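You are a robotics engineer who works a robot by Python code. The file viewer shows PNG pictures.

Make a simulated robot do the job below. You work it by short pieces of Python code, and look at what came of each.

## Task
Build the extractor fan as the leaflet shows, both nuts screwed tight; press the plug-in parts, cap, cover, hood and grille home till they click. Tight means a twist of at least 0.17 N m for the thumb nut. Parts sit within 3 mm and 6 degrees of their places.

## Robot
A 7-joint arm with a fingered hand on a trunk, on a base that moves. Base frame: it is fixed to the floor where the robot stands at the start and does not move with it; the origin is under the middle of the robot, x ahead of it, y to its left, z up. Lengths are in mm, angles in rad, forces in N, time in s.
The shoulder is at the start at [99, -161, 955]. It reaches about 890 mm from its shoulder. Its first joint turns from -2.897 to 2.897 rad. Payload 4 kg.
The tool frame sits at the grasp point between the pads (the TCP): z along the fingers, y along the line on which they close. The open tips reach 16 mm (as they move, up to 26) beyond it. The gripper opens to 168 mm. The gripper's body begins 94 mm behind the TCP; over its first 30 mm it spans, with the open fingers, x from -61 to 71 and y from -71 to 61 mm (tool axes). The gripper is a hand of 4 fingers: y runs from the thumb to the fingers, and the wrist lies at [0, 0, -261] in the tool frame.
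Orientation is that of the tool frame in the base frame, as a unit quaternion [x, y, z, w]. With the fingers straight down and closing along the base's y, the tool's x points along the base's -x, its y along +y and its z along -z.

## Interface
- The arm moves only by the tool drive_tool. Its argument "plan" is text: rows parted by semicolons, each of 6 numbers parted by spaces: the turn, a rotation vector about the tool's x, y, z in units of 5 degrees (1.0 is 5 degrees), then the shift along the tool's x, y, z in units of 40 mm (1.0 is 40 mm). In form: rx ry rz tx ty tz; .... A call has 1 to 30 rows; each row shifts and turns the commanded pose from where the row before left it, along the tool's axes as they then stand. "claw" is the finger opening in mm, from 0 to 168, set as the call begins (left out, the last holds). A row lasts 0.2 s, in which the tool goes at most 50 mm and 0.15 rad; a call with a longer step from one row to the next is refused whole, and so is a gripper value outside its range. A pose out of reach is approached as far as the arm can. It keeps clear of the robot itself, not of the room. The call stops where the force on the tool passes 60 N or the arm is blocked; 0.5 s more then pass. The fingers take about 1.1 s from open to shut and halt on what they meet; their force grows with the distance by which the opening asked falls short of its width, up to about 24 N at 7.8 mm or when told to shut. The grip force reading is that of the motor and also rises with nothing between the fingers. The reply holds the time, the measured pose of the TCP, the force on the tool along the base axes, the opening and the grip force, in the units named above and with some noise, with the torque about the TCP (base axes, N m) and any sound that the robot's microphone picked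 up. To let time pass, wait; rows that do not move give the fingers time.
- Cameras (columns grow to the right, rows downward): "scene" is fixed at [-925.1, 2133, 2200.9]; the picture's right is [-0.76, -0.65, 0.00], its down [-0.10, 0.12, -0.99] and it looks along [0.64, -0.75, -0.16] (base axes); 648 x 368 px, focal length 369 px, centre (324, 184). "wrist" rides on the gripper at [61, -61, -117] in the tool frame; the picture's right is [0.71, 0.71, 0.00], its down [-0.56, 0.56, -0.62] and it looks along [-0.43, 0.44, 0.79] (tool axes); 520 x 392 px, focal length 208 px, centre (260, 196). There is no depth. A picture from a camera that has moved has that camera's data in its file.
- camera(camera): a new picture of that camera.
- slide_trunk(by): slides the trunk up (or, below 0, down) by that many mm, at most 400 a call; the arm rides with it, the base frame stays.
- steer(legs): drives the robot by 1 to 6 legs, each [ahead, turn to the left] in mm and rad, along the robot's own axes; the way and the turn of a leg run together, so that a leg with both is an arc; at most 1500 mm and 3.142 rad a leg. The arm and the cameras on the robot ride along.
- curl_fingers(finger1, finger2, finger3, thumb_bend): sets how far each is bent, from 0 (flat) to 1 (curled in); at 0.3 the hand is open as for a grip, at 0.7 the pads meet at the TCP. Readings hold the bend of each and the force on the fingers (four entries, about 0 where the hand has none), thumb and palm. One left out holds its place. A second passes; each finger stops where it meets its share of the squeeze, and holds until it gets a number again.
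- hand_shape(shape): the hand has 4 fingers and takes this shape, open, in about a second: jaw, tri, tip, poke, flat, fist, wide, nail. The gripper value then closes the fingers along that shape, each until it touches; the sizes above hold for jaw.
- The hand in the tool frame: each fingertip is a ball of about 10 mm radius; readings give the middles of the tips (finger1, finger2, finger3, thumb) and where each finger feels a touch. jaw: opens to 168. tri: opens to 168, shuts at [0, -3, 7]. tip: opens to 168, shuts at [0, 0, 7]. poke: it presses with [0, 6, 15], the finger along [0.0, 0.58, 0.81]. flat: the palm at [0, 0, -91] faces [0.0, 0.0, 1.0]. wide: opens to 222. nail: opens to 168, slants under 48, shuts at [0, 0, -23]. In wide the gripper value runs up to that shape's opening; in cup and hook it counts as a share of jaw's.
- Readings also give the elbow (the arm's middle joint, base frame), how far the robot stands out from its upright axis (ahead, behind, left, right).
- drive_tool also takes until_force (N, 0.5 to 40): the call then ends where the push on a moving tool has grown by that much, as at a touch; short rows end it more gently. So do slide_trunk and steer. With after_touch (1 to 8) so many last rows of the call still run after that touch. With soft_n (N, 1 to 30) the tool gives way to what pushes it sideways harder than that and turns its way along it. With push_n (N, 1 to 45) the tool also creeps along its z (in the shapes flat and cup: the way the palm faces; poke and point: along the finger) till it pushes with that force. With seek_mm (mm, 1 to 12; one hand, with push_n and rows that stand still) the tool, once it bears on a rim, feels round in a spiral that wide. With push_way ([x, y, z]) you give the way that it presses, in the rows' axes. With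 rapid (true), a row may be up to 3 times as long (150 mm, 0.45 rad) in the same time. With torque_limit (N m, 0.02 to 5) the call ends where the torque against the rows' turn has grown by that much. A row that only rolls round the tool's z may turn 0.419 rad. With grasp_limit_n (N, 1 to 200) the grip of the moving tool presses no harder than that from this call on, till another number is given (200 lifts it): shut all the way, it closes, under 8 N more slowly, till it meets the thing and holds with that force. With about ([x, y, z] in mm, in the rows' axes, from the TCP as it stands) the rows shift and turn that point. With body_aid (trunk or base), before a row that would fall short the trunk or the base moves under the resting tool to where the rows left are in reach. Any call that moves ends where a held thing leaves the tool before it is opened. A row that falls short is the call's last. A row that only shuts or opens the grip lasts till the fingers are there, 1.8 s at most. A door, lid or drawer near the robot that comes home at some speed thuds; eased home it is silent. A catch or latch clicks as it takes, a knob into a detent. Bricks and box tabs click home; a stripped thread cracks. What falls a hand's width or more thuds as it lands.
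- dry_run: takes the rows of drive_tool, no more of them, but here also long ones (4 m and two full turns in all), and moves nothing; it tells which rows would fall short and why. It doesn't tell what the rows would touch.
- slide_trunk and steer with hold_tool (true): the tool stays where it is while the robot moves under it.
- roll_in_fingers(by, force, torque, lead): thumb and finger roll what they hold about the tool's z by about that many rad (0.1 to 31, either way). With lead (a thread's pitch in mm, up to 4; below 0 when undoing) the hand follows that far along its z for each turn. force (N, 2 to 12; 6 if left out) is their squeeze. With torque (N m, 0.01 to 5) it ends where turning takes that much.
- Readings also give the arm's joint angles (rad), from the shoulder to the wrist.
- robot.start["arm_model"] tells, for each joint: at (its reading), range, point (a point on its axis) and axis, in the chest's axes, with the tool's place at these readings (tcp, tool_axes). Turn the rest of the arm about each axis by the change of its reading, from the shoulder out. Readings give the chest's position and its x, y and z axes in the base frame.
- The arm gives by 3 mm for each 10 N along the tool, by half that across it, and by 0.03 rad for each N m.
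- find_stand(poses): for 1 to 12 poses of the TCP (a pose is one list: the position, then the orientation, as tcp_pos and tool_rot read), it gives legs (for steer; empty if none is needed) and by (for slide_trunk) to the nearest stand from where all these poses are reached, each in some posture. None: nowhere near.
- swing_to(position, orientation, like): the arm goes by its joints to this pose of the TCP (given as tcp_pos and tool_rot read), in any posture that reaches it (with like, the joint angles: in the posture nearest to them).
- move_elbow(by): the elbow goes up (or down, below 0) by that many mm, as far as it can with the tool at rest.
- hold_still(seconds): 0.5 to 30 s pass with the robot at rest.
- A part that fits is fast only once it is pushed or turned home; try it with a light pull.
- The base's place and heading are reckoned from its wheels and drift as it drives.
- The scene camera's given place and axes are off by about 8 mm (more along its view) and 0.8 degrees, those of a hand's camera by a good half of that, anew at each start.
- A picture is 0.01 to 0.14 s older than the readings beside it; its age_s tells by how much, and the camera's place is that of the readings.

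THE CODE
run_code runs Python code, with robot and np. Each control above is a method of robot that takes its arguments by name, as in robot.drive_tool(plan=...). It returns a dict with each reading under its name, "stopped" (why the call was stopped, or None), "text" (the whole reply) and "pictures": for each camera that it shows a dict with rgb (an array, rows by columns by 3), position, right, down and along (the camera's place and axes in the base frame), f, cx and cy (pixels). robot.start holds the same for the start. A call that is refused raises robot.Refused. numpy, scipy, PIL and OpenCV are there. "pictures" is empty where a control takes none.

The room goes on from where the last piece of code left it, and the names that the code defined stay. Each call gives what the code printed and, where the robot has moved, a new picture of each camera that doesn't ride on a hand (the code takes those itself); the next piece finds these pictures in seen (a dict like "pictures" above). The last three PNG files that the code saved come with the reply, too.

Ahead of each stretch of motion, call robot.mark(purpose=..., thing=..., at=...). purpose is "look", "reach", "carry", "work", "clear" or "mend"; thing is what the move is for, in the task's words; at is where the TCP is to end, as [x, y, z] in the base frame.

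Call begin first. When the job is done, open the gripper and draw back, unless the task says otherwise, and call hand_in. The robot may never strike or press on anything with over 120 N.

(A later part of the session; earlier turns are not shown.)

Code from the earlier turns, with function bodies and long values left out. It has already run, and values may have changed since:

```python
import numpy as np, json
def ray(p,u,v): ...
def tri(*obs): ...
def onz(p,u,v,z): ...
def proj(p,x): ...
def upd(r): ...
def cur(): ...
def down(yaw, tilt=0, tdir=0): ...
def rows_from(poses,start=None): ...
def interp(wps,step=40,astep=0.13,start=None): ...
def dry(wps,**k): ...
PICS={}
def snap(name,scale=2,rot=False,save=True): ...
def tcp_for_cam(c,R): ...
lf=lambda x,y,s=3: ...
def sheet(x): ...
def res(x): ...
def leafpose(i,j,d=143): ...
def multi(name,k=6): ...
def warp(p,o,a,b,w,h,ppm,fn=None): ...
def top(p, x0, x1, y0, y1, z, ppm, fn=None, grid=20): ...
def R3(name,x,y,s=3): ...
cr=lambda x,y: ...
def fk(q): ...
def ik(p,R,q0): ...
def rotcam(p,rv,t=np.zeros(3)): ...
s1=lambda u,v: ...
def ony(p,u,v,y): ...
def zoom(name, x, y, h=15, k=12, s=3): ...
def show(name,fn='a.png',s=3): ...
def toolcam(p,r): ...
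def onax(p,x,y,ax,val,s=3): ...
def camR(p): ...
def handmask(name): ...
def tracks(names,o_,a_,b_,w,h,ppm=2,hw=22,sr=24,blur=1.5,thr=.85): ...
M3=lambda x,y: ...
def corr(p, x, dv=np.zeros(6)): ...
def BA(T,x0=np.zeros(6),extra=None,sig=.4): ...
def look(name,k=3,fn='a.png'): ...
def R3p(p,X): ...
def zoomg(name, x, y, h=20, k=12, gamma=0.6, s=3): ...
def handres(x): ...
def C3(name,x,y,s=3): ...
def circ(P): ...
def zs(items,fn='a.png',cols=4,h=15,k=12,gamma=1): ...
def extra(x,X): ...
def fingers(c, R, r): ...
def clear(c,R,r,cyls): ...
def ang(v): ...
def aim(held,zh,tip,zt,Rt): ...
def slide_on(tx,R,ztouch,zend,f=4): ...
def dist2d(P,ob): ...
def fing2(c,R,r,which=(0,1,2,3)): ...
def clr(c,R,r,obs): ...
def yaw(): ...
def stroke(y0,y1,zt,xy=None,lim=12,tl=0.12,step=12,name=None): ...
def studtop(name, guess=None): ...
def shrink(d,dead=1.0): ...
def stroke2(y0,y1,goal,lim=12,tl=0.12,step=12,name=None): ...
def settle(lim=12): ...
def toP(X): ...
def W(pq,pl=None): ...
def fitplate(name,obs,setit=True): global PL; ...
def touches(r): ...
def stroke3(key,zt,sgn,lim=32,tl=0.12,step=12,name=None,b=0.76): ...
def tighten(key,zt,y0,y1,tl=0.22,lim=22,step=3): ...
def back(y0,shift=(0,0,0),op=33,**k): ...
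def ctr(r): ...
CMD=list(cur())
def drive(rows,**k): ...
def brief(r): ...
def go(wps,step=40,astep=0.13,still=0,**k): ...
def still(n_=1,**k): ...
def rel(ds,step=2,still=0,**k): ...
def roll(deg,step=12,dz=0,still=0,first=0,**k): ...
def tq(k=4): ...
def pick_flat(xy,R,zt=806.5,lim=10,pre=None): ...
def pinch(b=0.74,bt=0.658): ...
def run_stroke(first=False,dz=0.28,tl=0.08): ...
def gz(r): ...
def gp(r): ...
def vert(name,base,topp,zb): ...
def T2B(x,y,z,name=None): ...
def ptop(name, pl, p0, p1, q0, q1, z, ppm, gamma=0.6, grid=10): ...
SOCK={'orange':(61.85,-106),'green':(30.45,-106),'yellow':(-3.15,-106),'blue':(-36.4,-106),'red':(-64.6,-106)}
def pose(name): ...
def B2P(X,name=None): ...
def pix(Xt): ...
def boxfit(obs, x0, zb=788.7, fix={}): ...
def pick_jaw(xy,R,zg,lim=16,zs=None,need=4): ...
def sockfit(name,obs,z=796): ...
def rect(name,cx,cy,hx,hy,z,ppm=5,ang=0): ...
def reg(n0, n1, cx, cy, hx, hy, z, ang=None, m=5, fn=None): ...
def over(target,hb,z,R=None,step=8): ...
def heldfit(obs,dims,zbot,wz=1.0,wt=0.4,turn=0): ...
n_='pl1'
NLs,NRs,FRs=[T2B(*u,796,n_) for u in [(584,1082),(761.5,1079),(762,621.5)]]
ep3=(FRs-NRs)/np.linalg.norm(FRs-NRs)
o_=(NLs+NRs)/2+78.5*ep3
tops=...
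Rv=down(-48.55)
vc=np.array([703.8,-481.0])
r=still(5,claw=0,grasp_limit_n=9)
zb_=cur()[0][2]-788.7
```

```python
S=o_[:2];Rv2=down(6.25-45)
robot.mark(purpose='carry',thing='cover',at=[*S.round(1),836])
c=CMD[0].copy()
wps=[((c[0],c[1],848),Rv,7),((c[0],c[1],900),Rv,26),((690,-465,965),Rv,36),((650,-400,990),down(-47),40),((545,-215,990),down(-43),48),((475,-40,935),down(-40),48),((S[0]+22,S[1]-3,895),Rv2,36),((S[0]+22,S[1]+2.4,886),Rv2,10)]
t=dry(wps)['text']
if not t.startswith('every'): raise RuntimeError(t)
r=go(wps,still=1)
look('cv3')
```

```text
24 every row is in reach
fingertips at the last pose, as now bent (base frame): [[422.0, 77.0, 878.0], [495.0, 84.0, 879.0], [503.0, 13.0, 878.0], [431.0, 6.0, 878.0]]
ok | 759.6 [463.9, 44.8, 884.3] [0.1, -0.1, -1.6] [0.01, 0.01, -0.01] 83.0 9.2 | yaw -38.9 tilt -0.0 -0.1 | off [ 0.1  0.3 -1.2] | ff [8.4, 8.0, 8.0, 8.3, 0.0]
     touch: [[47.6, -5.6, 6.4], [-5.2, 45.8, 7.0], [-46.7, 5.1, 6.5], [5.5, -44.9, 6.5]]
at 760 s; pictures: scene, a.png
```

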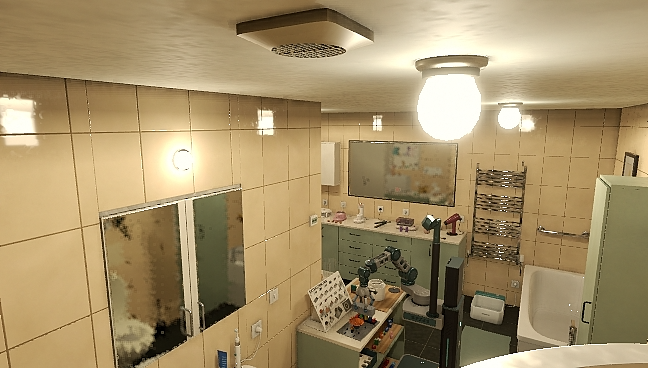

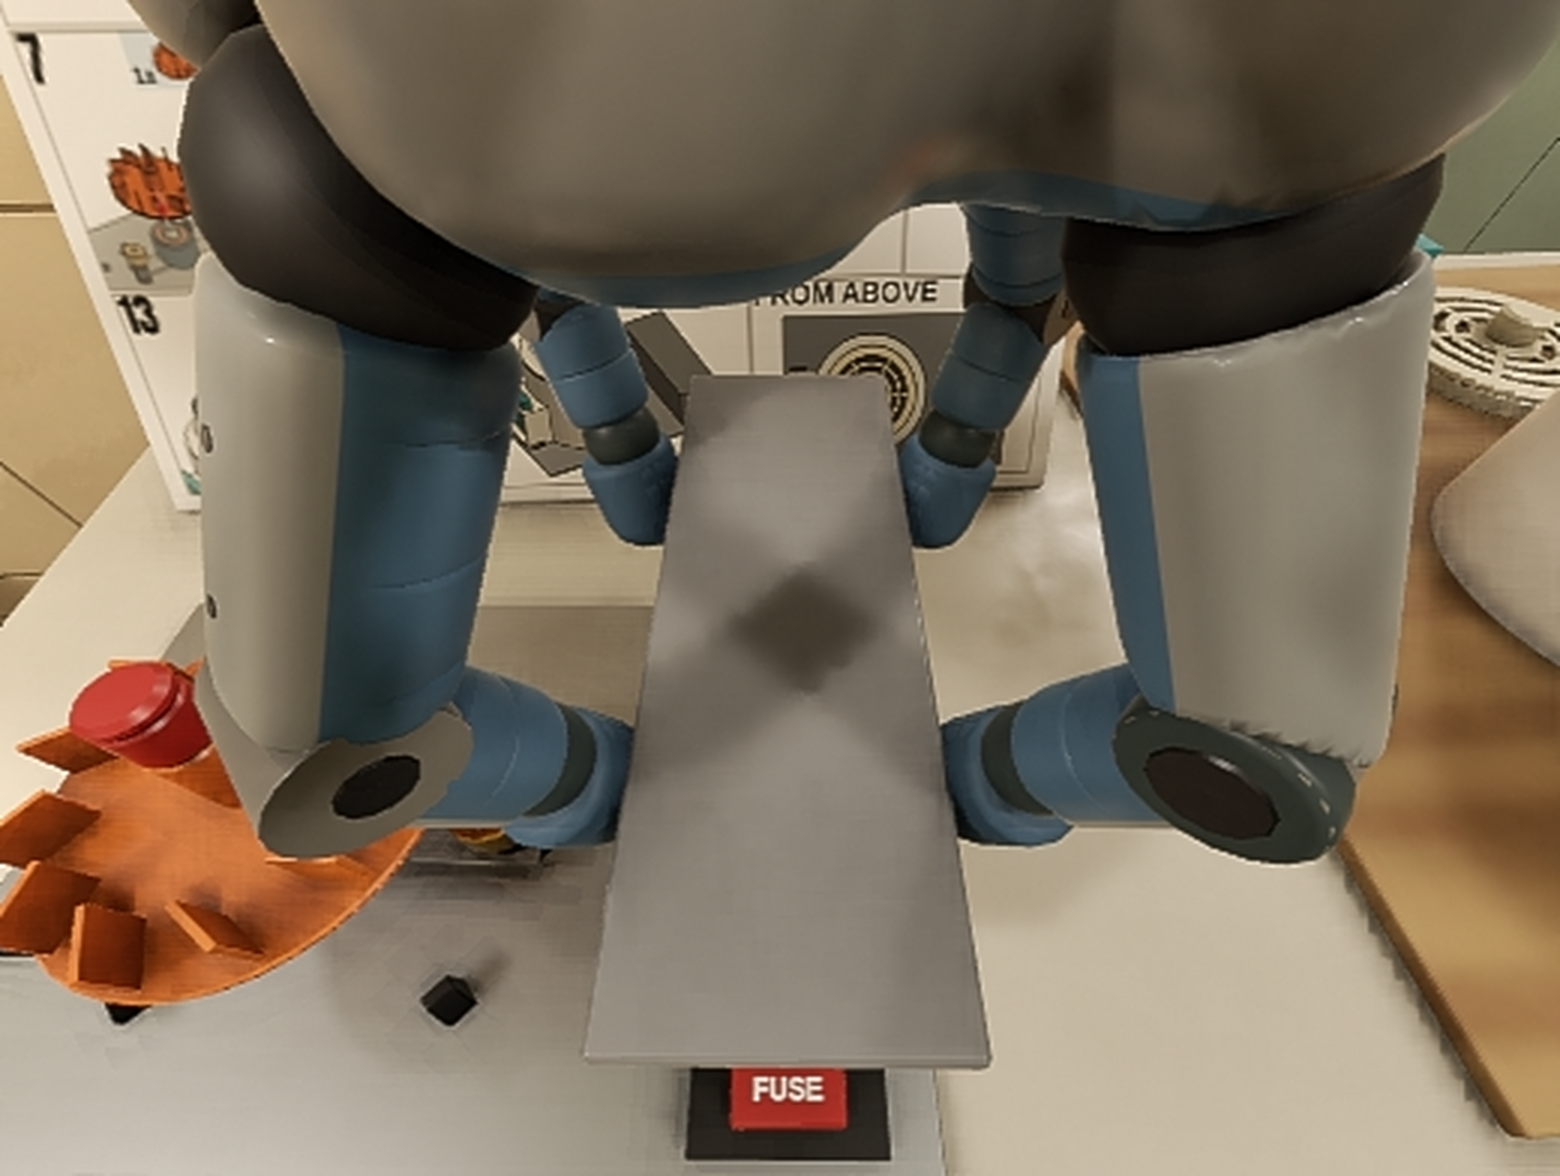

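```python
import inspect
print(CMD, cur())
show('cv3','a.png') if 'fn' in inspect.signature(show).parameters else None
```

```text
[array([463.77555879,  44.53850171, 885.48811141]), Rotation.from_matrix(array([[-7.79384520e-01,  6.26545652e-01,  5.62348131e-04],
                            [ 6.26545651e-01,  7.79384698e-01, -2.00490039e-04],
                            [-5.63901691e-04,  1.96077943e-04, -9.99999822e-01]]))] (array([463.9,  44.8, 884.3]), Rotation.from_matrix(array([[-7.78250823e-01,  6.27950715e-01,  1.88573788e-03],
                            [ 6.27950715e-01,  7.78252823e-01, -6.65907439e-04],
                            [-1.88573788e-03,  6.65907439e-04, -9.99998000e-01]])))
at 760 s; pictures: a.png
```

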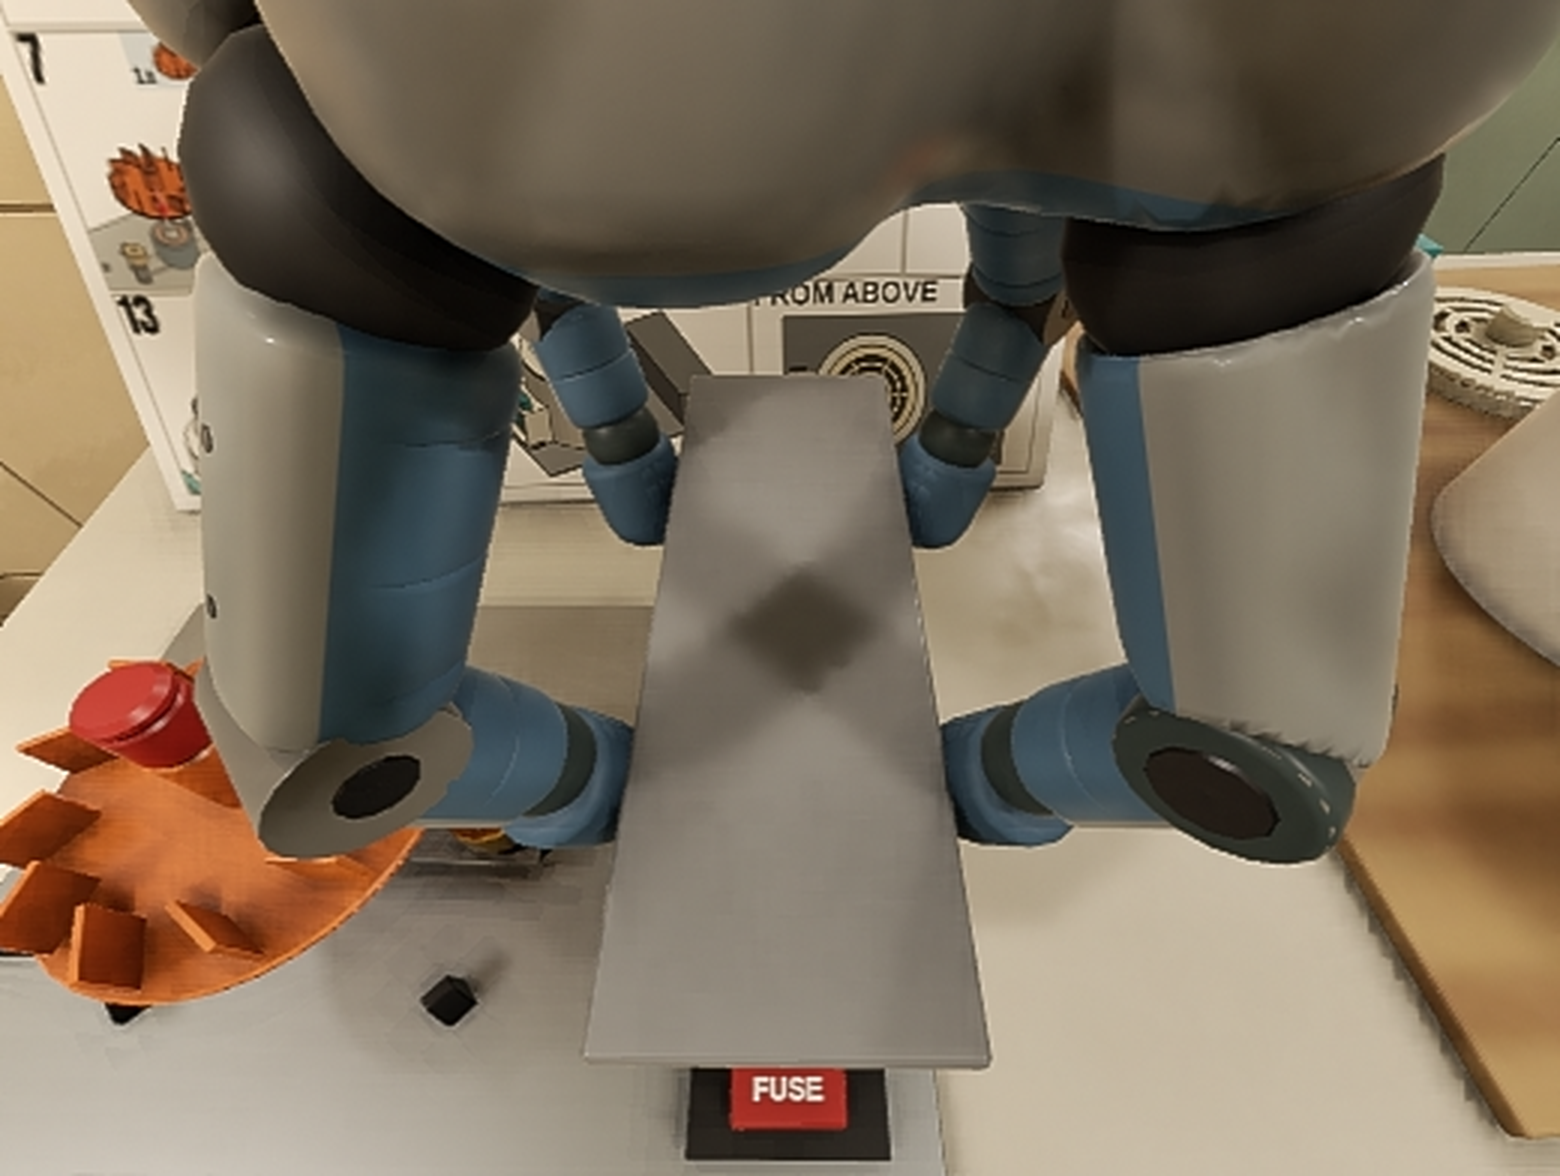

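```python
zs([('cv3',692,376),('cv3',884,376),('cv3',990,1062),('cv3',583,1062),('cv3',686,1158),('cv3',890,1158),('cv3',690,1075),('cv3',886,1075)],fn='a.png',cols=4,h=18,k=10)
```

```text
at 760 s; pictures: a.png
```

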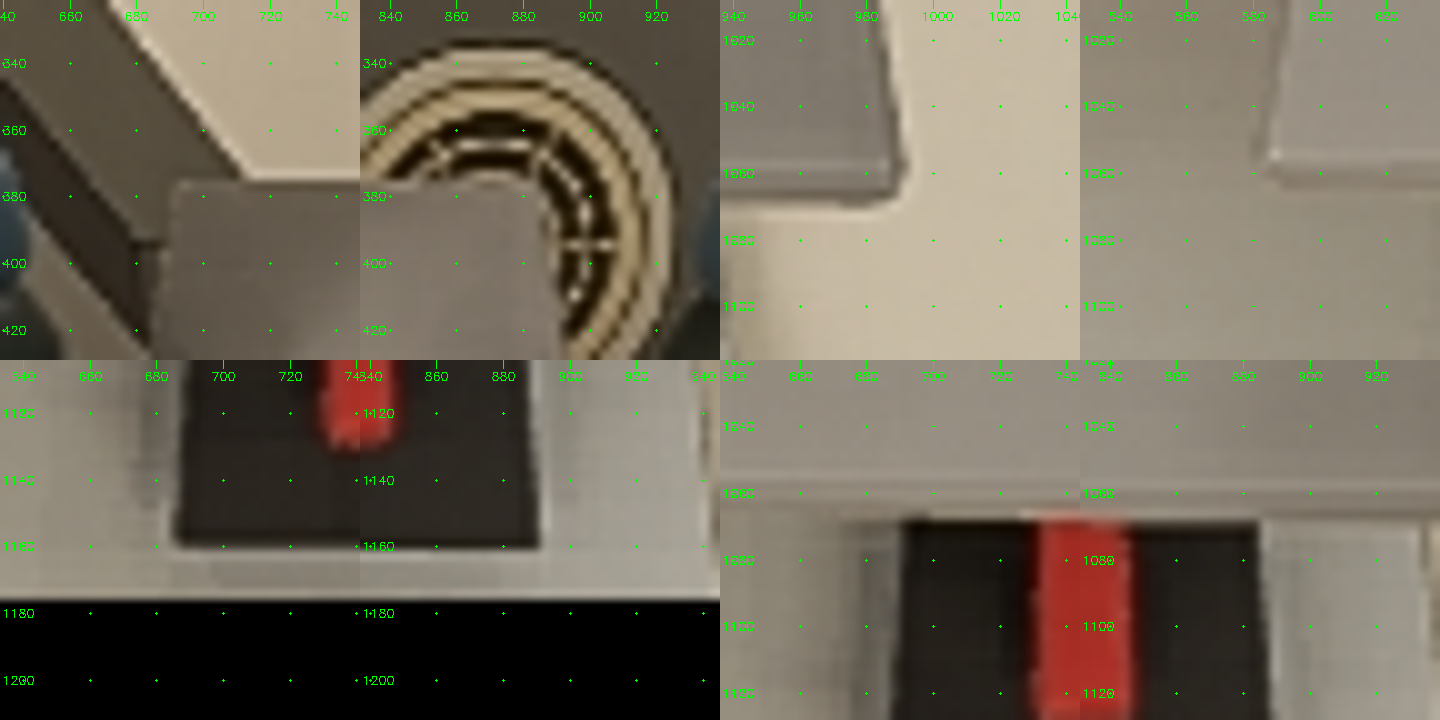

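```python
obs=[((-1,1,1),(691.5,375)),((-1,-1,1),(884,375)),((1,-1,1),(992,1060)),((1,1,1),(583,1057))]
try:
    print(heldfit(obs,(166,57.5,49.7),45.4,turn=-45))
except Exception as e: print(e)
for (x,y) in [(691.5,375),(884,375),(992,1060),(583,1057)]:
    print('top',np.round(T2B(x,y,884.3+4.3,'cv3'),1))
for (x,y) in [(685,1160.5),(891,1160.5),(692,1070),(885,1070)]:
    print('strip',np.round(T2B(x,y,796,'cv3'),1))
u=np.array([np.cos(np.radians(6.25)),np.sin(np.radians(6.25))]);v=np.array([-u[1],u[0]])
print(o_, [np.round(o_[:2]-78.5*u+s*25*v,1) for s in (1,-1)])
print(PICS['cv3']['position'])
```

```text
held bottom [ 0.14 -0.25 44.17] turn -44.99 tilt [0.45 0.1 ] res [ 1.5 -0.1 -1.9 -0.1 -0.1  0.5  0.3 -0.3 -1.2  0.2  0. ]
[  0.14100839  -0.25234827  44.17013786 -44.99287933   0.44908565
   0.09682954]
top [544.3  83.  888.6]
top [551.   24.5 888.6]
top [384.6   7.1 888.6]
top [378.3  65.2 888.6]
strip [360.   57.8 796. ]
strip [365.7   8.3 796. ]
strip [377.3  59.6 796. ]
strip [383.    9.9 796. ]
[441.72108053  42.0206641  796.        ] [array([361. ,  58.3]), array([366.4,   8.6])]
[ 377.6   35.4 1002.4]
at 760 s; pictures: none, as the robot has not moved
```

```python
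Rv3=down(-38.6)
robot.mark(purpose='carry',thing='cover',at=[441.3,41.8,832])
r=go([((441.3,41.8,882),Rv3,12),((441.3,41.8,850),Rv3,10)],still=1)
print(cur()[0], r['force'] if 'force' in r else r.keys())
r=rel([(0,0,-20,1.5)],until_force=6)
print(r['text'])
look('cv4')
```

```text
ok | 761.5 [442.9, 42.7, 848.8] [-1.4, 0.2, -1.7] [-0.05, -0.01, 0.0] 83.0 9.3 | yaw -38.9 tilt -0.1 -0.1 | off [ 1.1  0.6 -0.8] | ff [8.3, 8.2, 8.2, 8.3, 0.0]
     touch: [[47.1, -5.3, 6.4], [-3.8, 45.9, 5.9], [-46.0, 5.4, 6.8], [5.5, -45.3, 5.8]]
[442.9  42.7 848.8] dict_keys(['stopped', 'text', 'time_s', 'tcp_pos', 'tool_rot', 'wrist_force', 'wrist_torque', 'opening', 'grip_force', 'shape', 'bend', 'finger forces', 'fingertips', 'touch', 'joint angles', 'elbow', "joints allow a turn about the tool's z of", 'trunk travel left (down, up)', 'robot x, y, heading', 'stands out', 'chest position', 'chest axes', 'pictures'])
stopped in row 9: the force on the tool changed by as much as was asked | 763.8 [442.3, 43.3, 841.5] [-0.2, -0.3, -0.9] [-0.03, 0.0, 0.06] 83.0 9.3 | yaw -38.9 tilt 0.0 0.0 | off [ 0.5  1.2 -0. ] | ff [8.7, 8.7, 9.1, 8.6, 0.0]
     touch: [[46.6, -4.8, 6.2], [-4.6, 46.4, 6.5], [-45.9, 4.8, 7.3], [5.3, -44.9, 5.4]]
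time_s: 763.8
tcp_pos: [442.3, 43.3, 841.5]
tool_rot: [0.333, 0.943, 0.0, 0.0]
wrist_force: [-0.2, -0.3, -0.9]
wrist_torque: [-0.03, 0.0, 0.06]
opening: 83.0
grip_force: 9.3
shape: jaw
bend: [0.5, 0.5, 0.51, 0.5]
finger forces: [8.7, 8.7, 9.1, 0.1, 8.6, 0.0]
fingertips: [[51.4, 0.2, 6.0], [0.3, 51.3, 6.0], [-49.4, 0.0, 5.4], [0.0, -50.0, 5.6]]
touch: [[46.6, -4.8, 6.2], [-4.6, 46.4, 6.5], [-45.9, 4.8, 7.3], [5.3, -44.9, 5.4]]
joint angles: [0.597, -1.77, 0.67, 1.429, 0.0, 1.042, 0.469]
elbow: [389.5, -217.9, 1216.6]
joints allow a turn about the tool's z of: [2.443, -3.316]
trunk travel left (down, up): [-517.0, 73.0]
robot x, y, heading: [136.1, -346.5, 0.192]
stands out: [450.0, 261.0, 404.0, 267.0]
chest position: [136.3, -348.7, 1031.5]
chest axes: [[0.9819, 0.1892, -0.0001], [-0.1892, 0.9819, -0.0002], [0.0001, 0.0002, 1.0]]
stopped in row 9: the force on the tool changed by as much as was asked; the commanded pose now lies on the row's line, as far along as the tool got
at 764 s; pictures: scene, a.png
```

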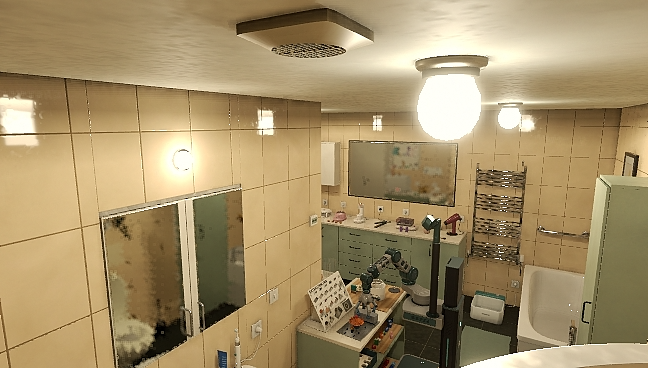

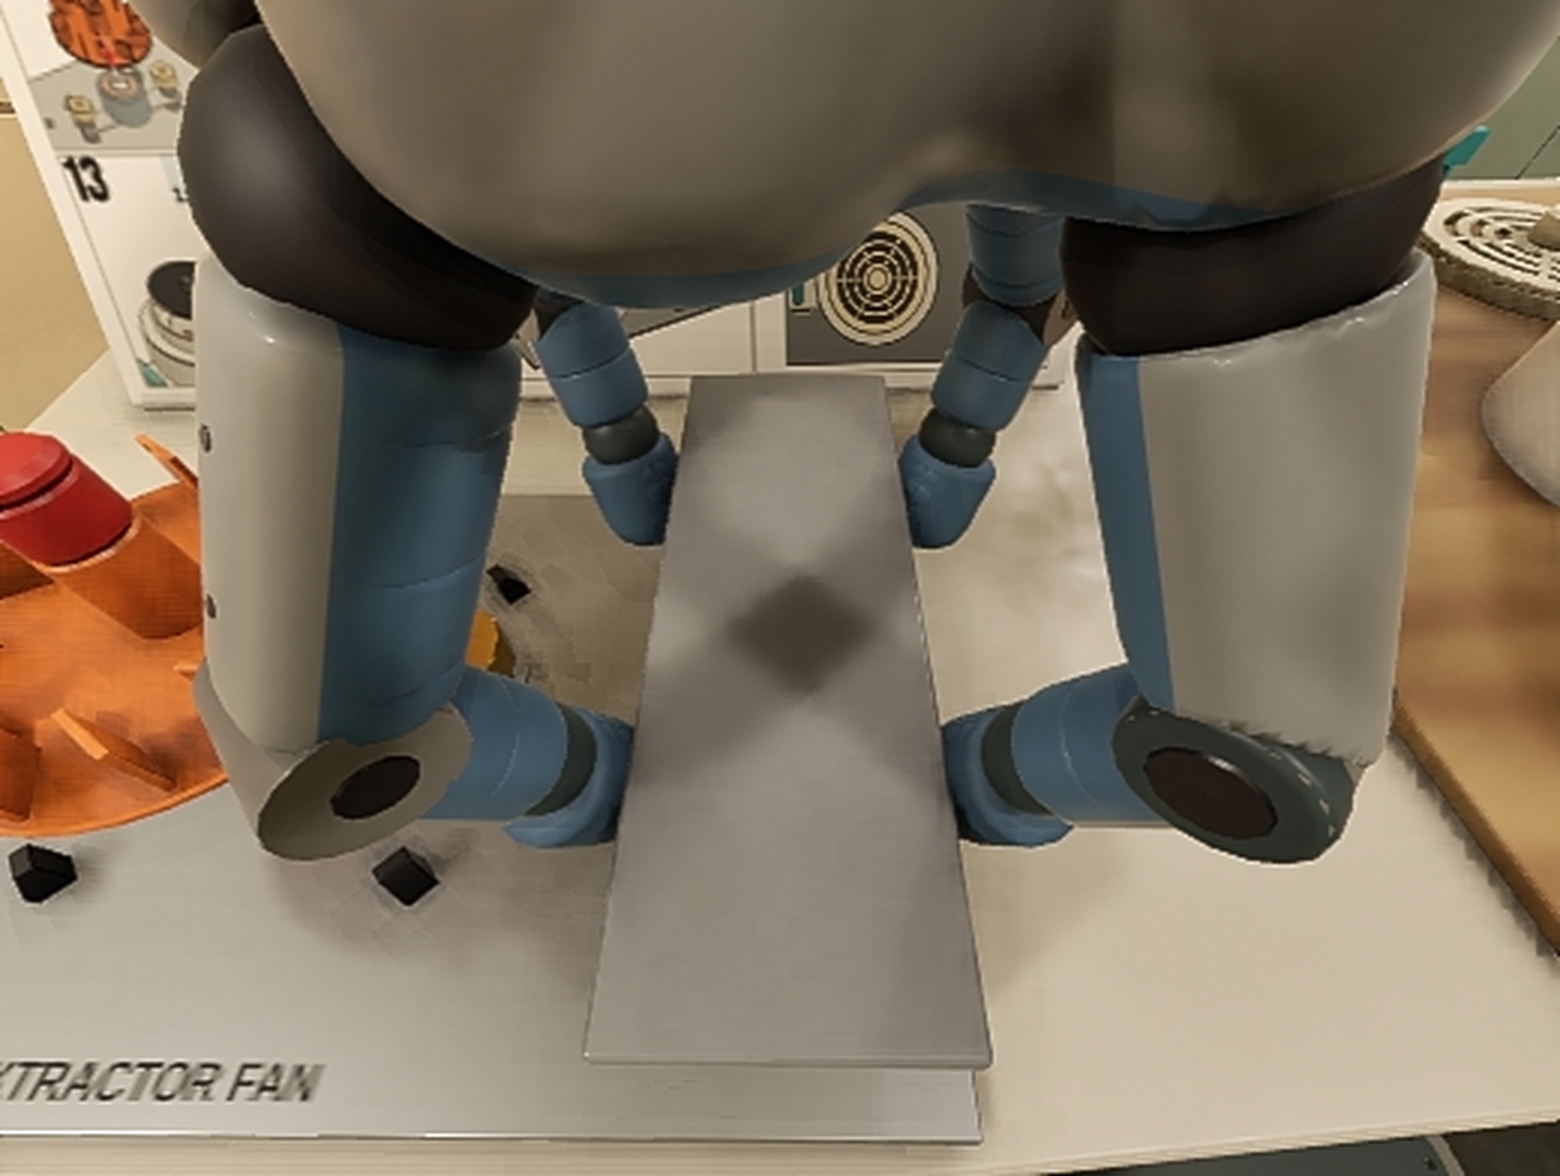

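```python
r=rel([(-1.1,-1.5,0.5,2)],still=1)
r=rel([(0,0,-12,1.2)],until_force=6)
```

```text
ok | 764.7 [441.0, 41.1, 840.5] [1.5, 1.5, -1.8] [0.08, -0.04, 0.09] 83.0 9.0 | yaw -38.8 tilt 0.2 -0.1 | off [ 0.3  0.5 -1.5] | ff [8.7, 8.4, 7.5, 9.3, 0.1]
     touch: [[46.1, -5.9, 6.3], [-5.0, 46.0, 5.9], [-46.5, 5.3, 7.3], [5.2, -45.1, 5.8]]
stopped in row 10: the force on the tool changed by as much as was asked | 767.5 [442.2, 42.5, 831.2] [3.3, 2.3, -1.2] [0.03, 0.01, 0.01] 82.5 9.2 | yaw -38.9 tilt 0.1 -0.0 | off [ 1.5  1.9 -0. ] | ff [10.2, 8.5, 7.4, 9.2, 0.0]
     touch: [[48.0, -4.6, 5.5], [-5.2, 46.4, 6.4], [-45.5, 5.1, 5.5], [4.6, -44.6, 5.4]] | heard: snap
at 768 s; pictures: scene
```

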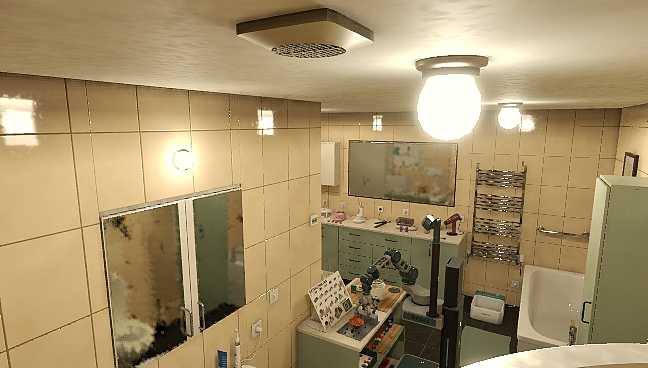

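```python
robot.mark(purpose='work',thing='cover',at=[442.2,42.5,832])
r=rel([(1.3,1.5,0,2)],still=1)
r=rel([(0,0,2.0,0.7)],until_force=3)
r=still(2)
```

```text
ok | 768.4 [442.2, 42.7, 831.2] [1.4, -0.2, -1.4] [-0.01, 0.04, -0.01] 82.5 9.1 | yaw -38.9 tilt 0.0 0.0 | off [ 0.2  0.6 -0. ] | ff [9.6, 8.2, 8.1, 10.2, 0.0]
     touch: [[46.1, -4.3, 6.3], [-4.3, 46.1, 6.3], [-46.7, 5.7, 7.4], [5.1, -45.3, 5.4]]
stopped in row 3: the force on the tool changed by as much as was asked | 769.8 [442.2, 42.7, 831.2] [1.0, -0.9, -0.8] [0.0, -0.02, -0.02] 82.5 8.8 | yaw -38.9 tilt 0.0 0.0 | off [ 0.2  0.6 -0. ] | ff [9.8, 8.0, 8.6, 9.9, 0.1]
     touch: [[46.6, -4.1, 5.2], [-4.9, 45.9, 6.1], [-46.2, 6.0, 7.2], [5.0, -45.8, 5.9]]
ok | 770.6 [442.2, 42.8, 831.3] [1.8, -1.5, -1.8] [-0.01, -0.01, -0.01] 82.5 8.9 | yaw -38.9 tilt 0.0 0.0 | off [0.2 0.7 0.1] | ff [9.4, 7.7, 8.8, 10.4, 0.0]
     mean force: [1.54, -1.46, -1.34] | touch: [[46.4, -4.6, 5.9], [-5.4, 46.7, 6.2], [-45.5, 4.8, 6.7], [5.6, -44.9, 6.3]]
at 771 s; pictures: scene
```

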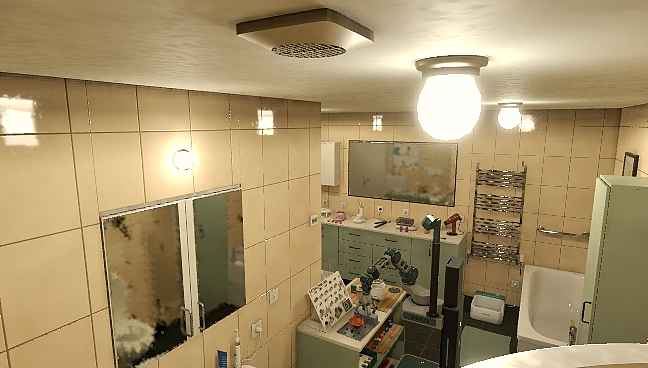

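```python
print(list(PICS.keys()))
show('cv1','a.png'); show('cv2','b.png'); show('parts1','c.png')
```

```text
['leaf1', 'leaf2', 'leaf3', 'leaf4', 'plate1', 'parts1', 'w0', 'parts2', 'b2a', 'b2b', 'b2c', 'b2d', 'b2e', 'b2f', 'b2g', 'b2h', 's1a', 's1b', 's1c', 's1d', 'b1a', 'b1b', 's2a', 's2b', 'm1', 'm2', 'm3', 'm4', 'm5', 'm6', 'm7', 'b3a', 's3a', 'b4a', 's4a', 's4b', 'n1a', 'n1b', 'n1c', 'n1d', 'n1e', 'n1f', 'n1g', 'n1h', 'n1i', 'n1j', 'n1k', 'n1l', 'n1m', 'n1n', 'n1o', 'n1p', 'n1q', 'n1r', 'n1s', 'n1t', 'n1u', 'n1v', 'n1w', 'n1x', 'n1y', 'n1z', 'n1A', 'n1B', 'n1C', 'n1D', 'n1E', 'n2a', 'n2b', 'n2c', 'n2d', 'n2e', 'n2s7', 'n2s12', 'n2s16', 'n2s18', 'n2s20', 'n2t', 'sp1', 'sp2', 'sp3', 'sp4', 'sp5', 'sp6', 'sp7', 'sp8', 'sp9', 'sp10', 'sp11', 'im1', 'im2', 'im3', 'im4', 'im5', 'im6', 'cp1', 'cp2', 'cp3', 'cp4', 'bl1', 'bl2', 'bl3', 'bl4', 'rd1', 'rd2', 'rd3', 'rd4', 'rd5', 'rd6', 'rd7', 'rd8', 'rd9', 'rd10', 'or1', 'or2', 'or3', 'or4', 'or5', 'gr1', 'gr2', 'gr3', 'gr4', 'gr5', 'gr6', 'gr7', 'gr8', 'gr9', 'gr10', 'gr11', 'ye1', 'ye2', 'ye3', 'ye4', 'ye5', 'pl1', 'cv1', 'cv2', 'cv3', 'cv4']
at 771 s; pictures: a.png, b.png, c.png
```

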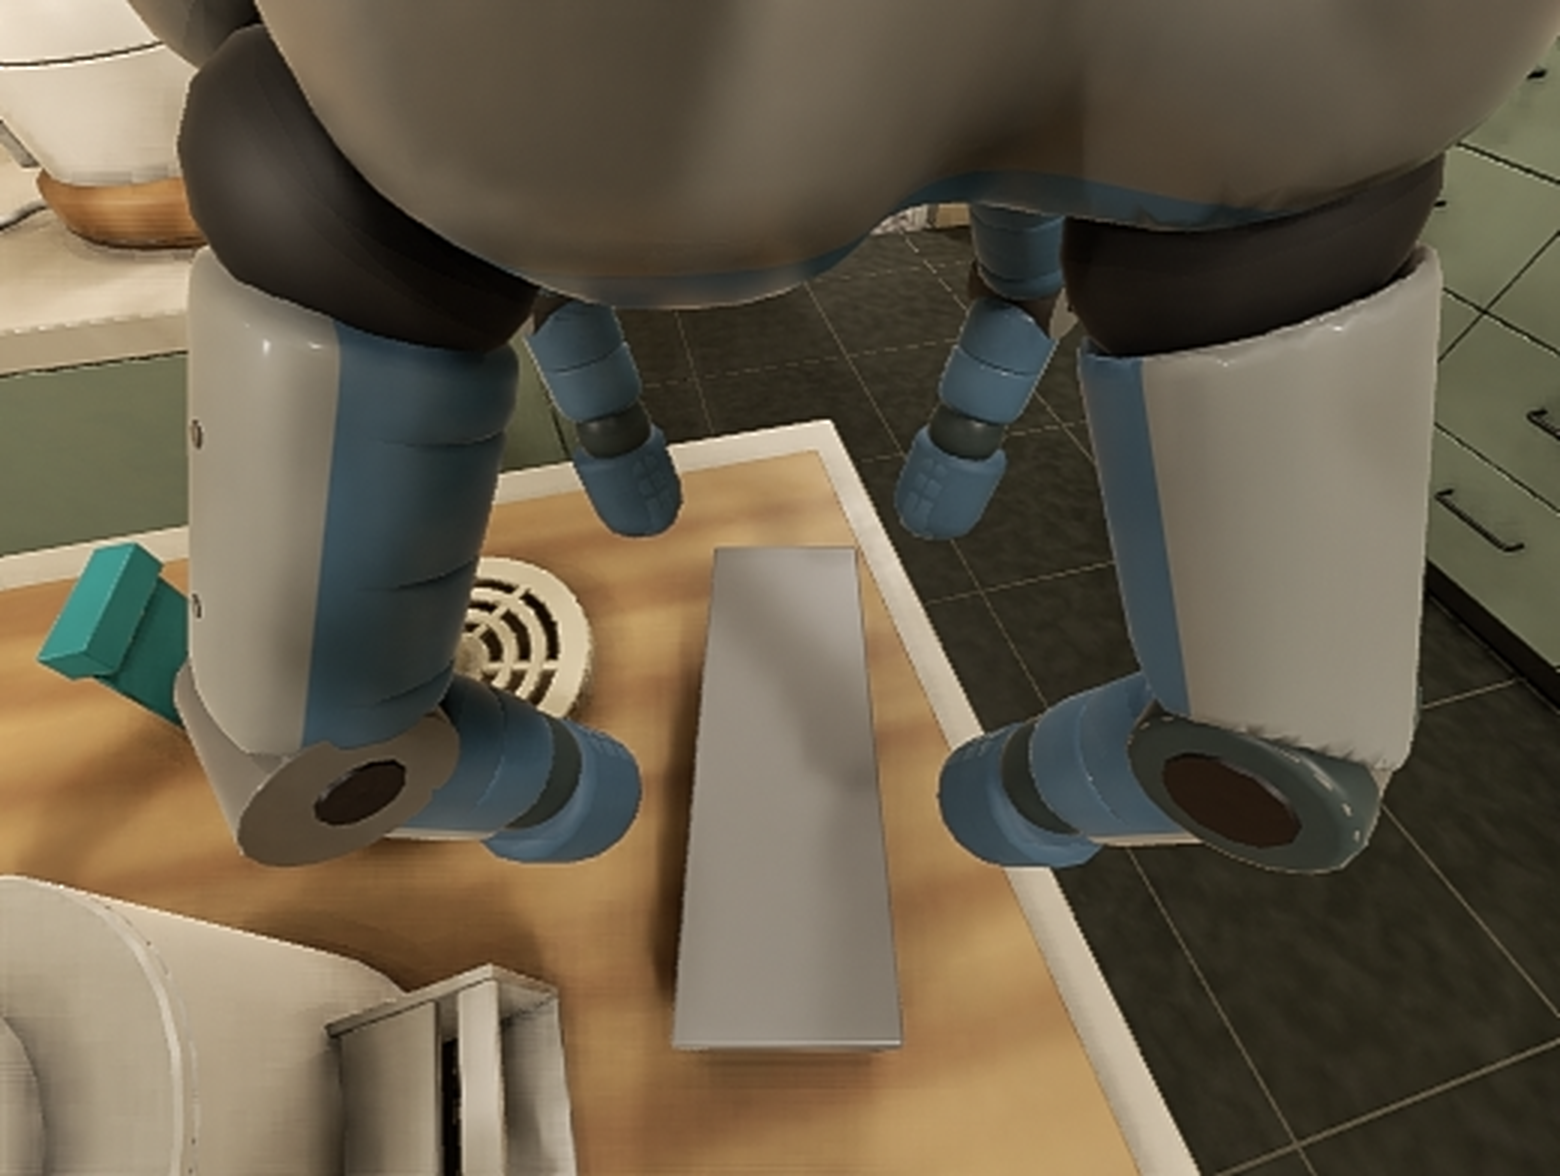

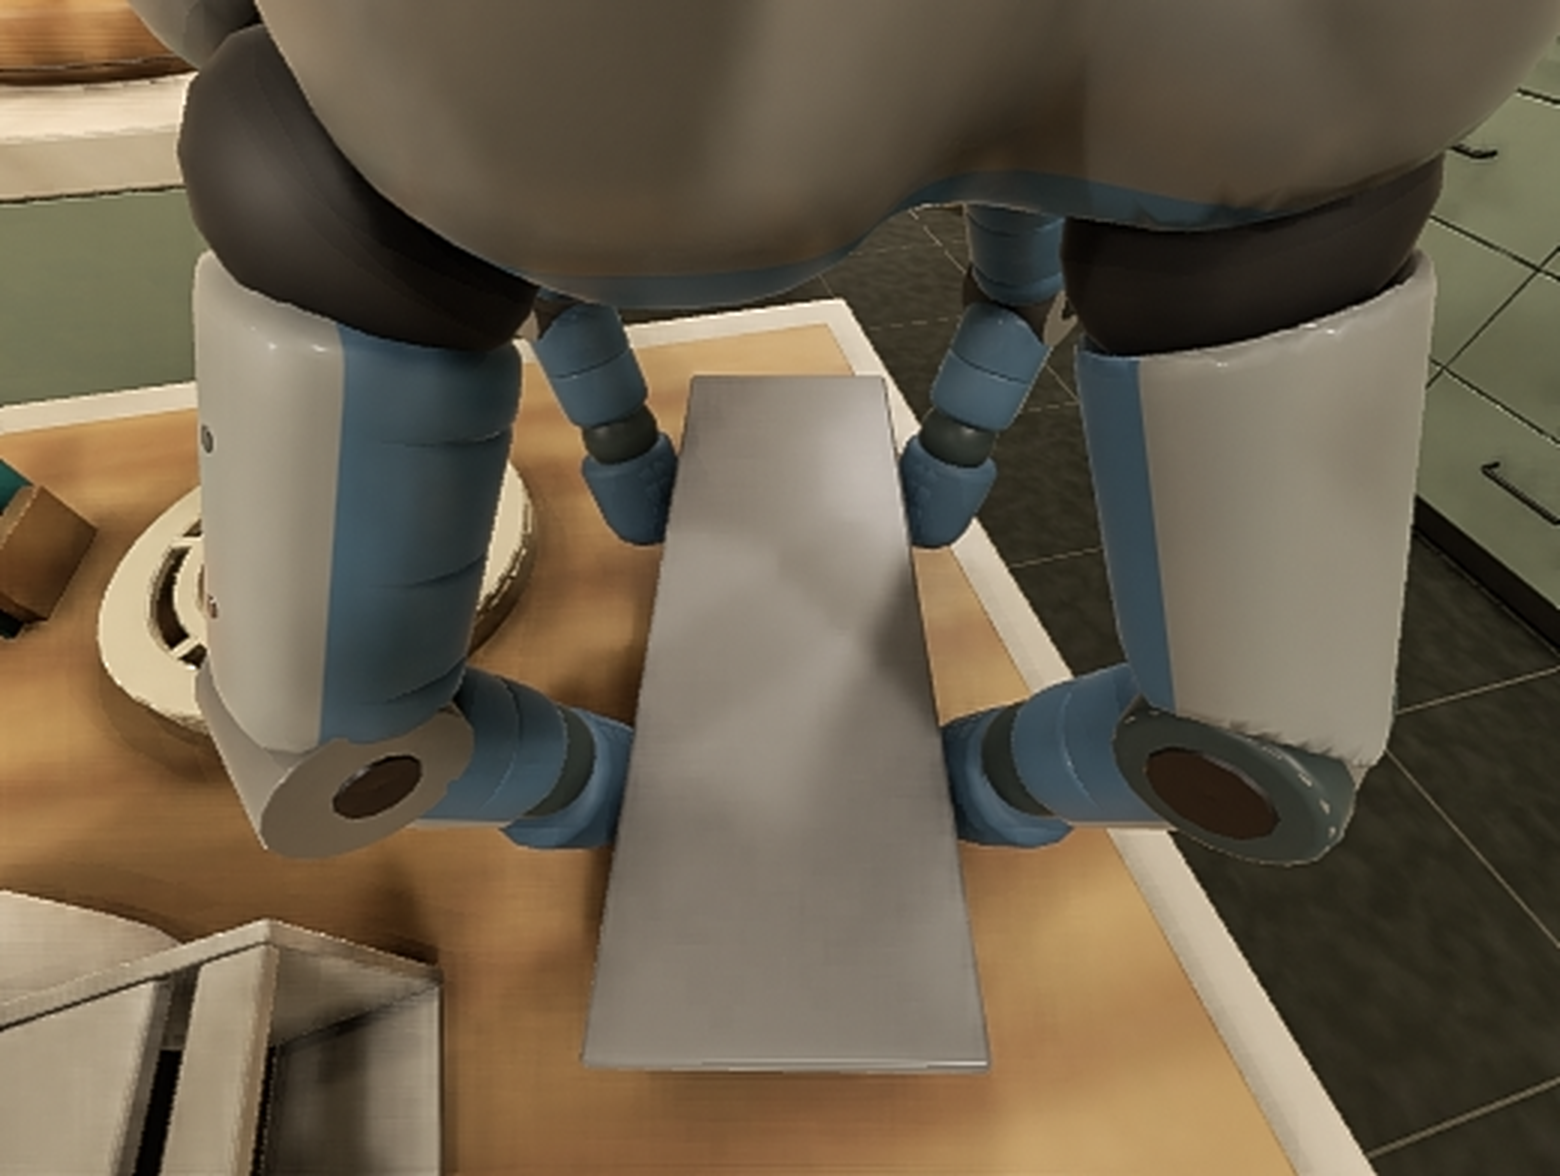

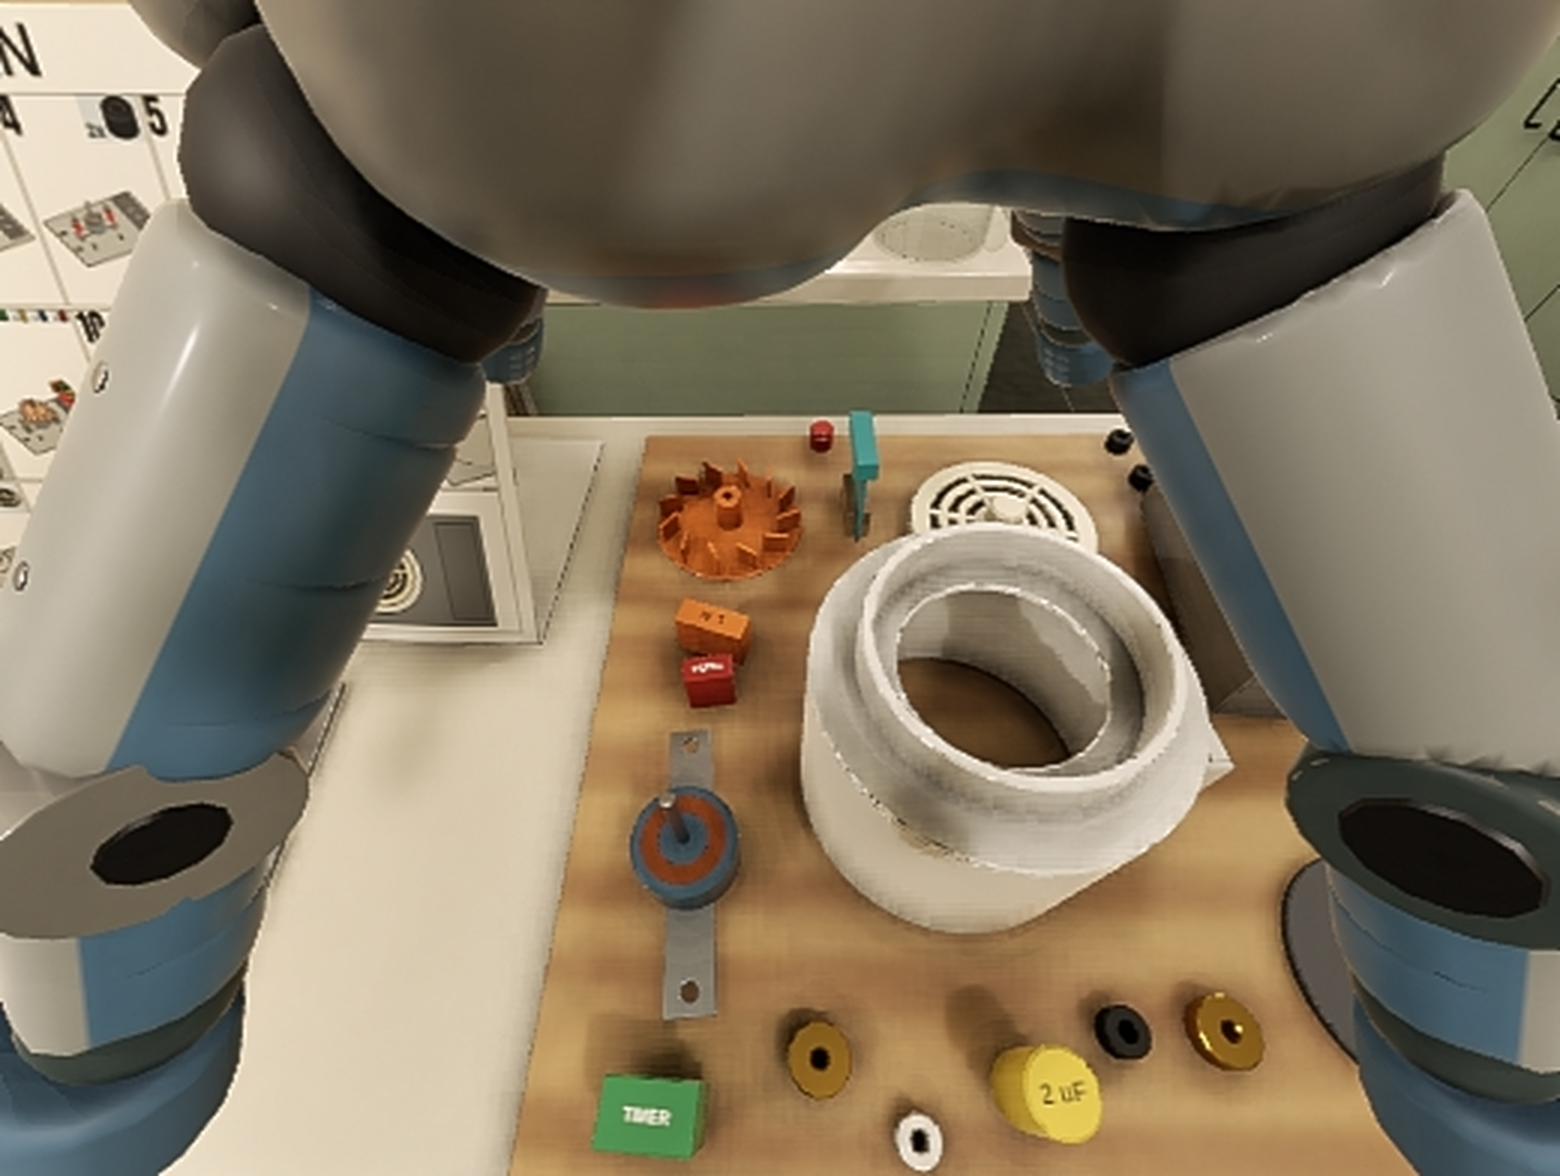

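```python
show('sp11','a.png'); show('cp4','b.png'); show('pl1','c.png')
```

```text
at 771 s; pictures: a.png, b.png, c.png
```

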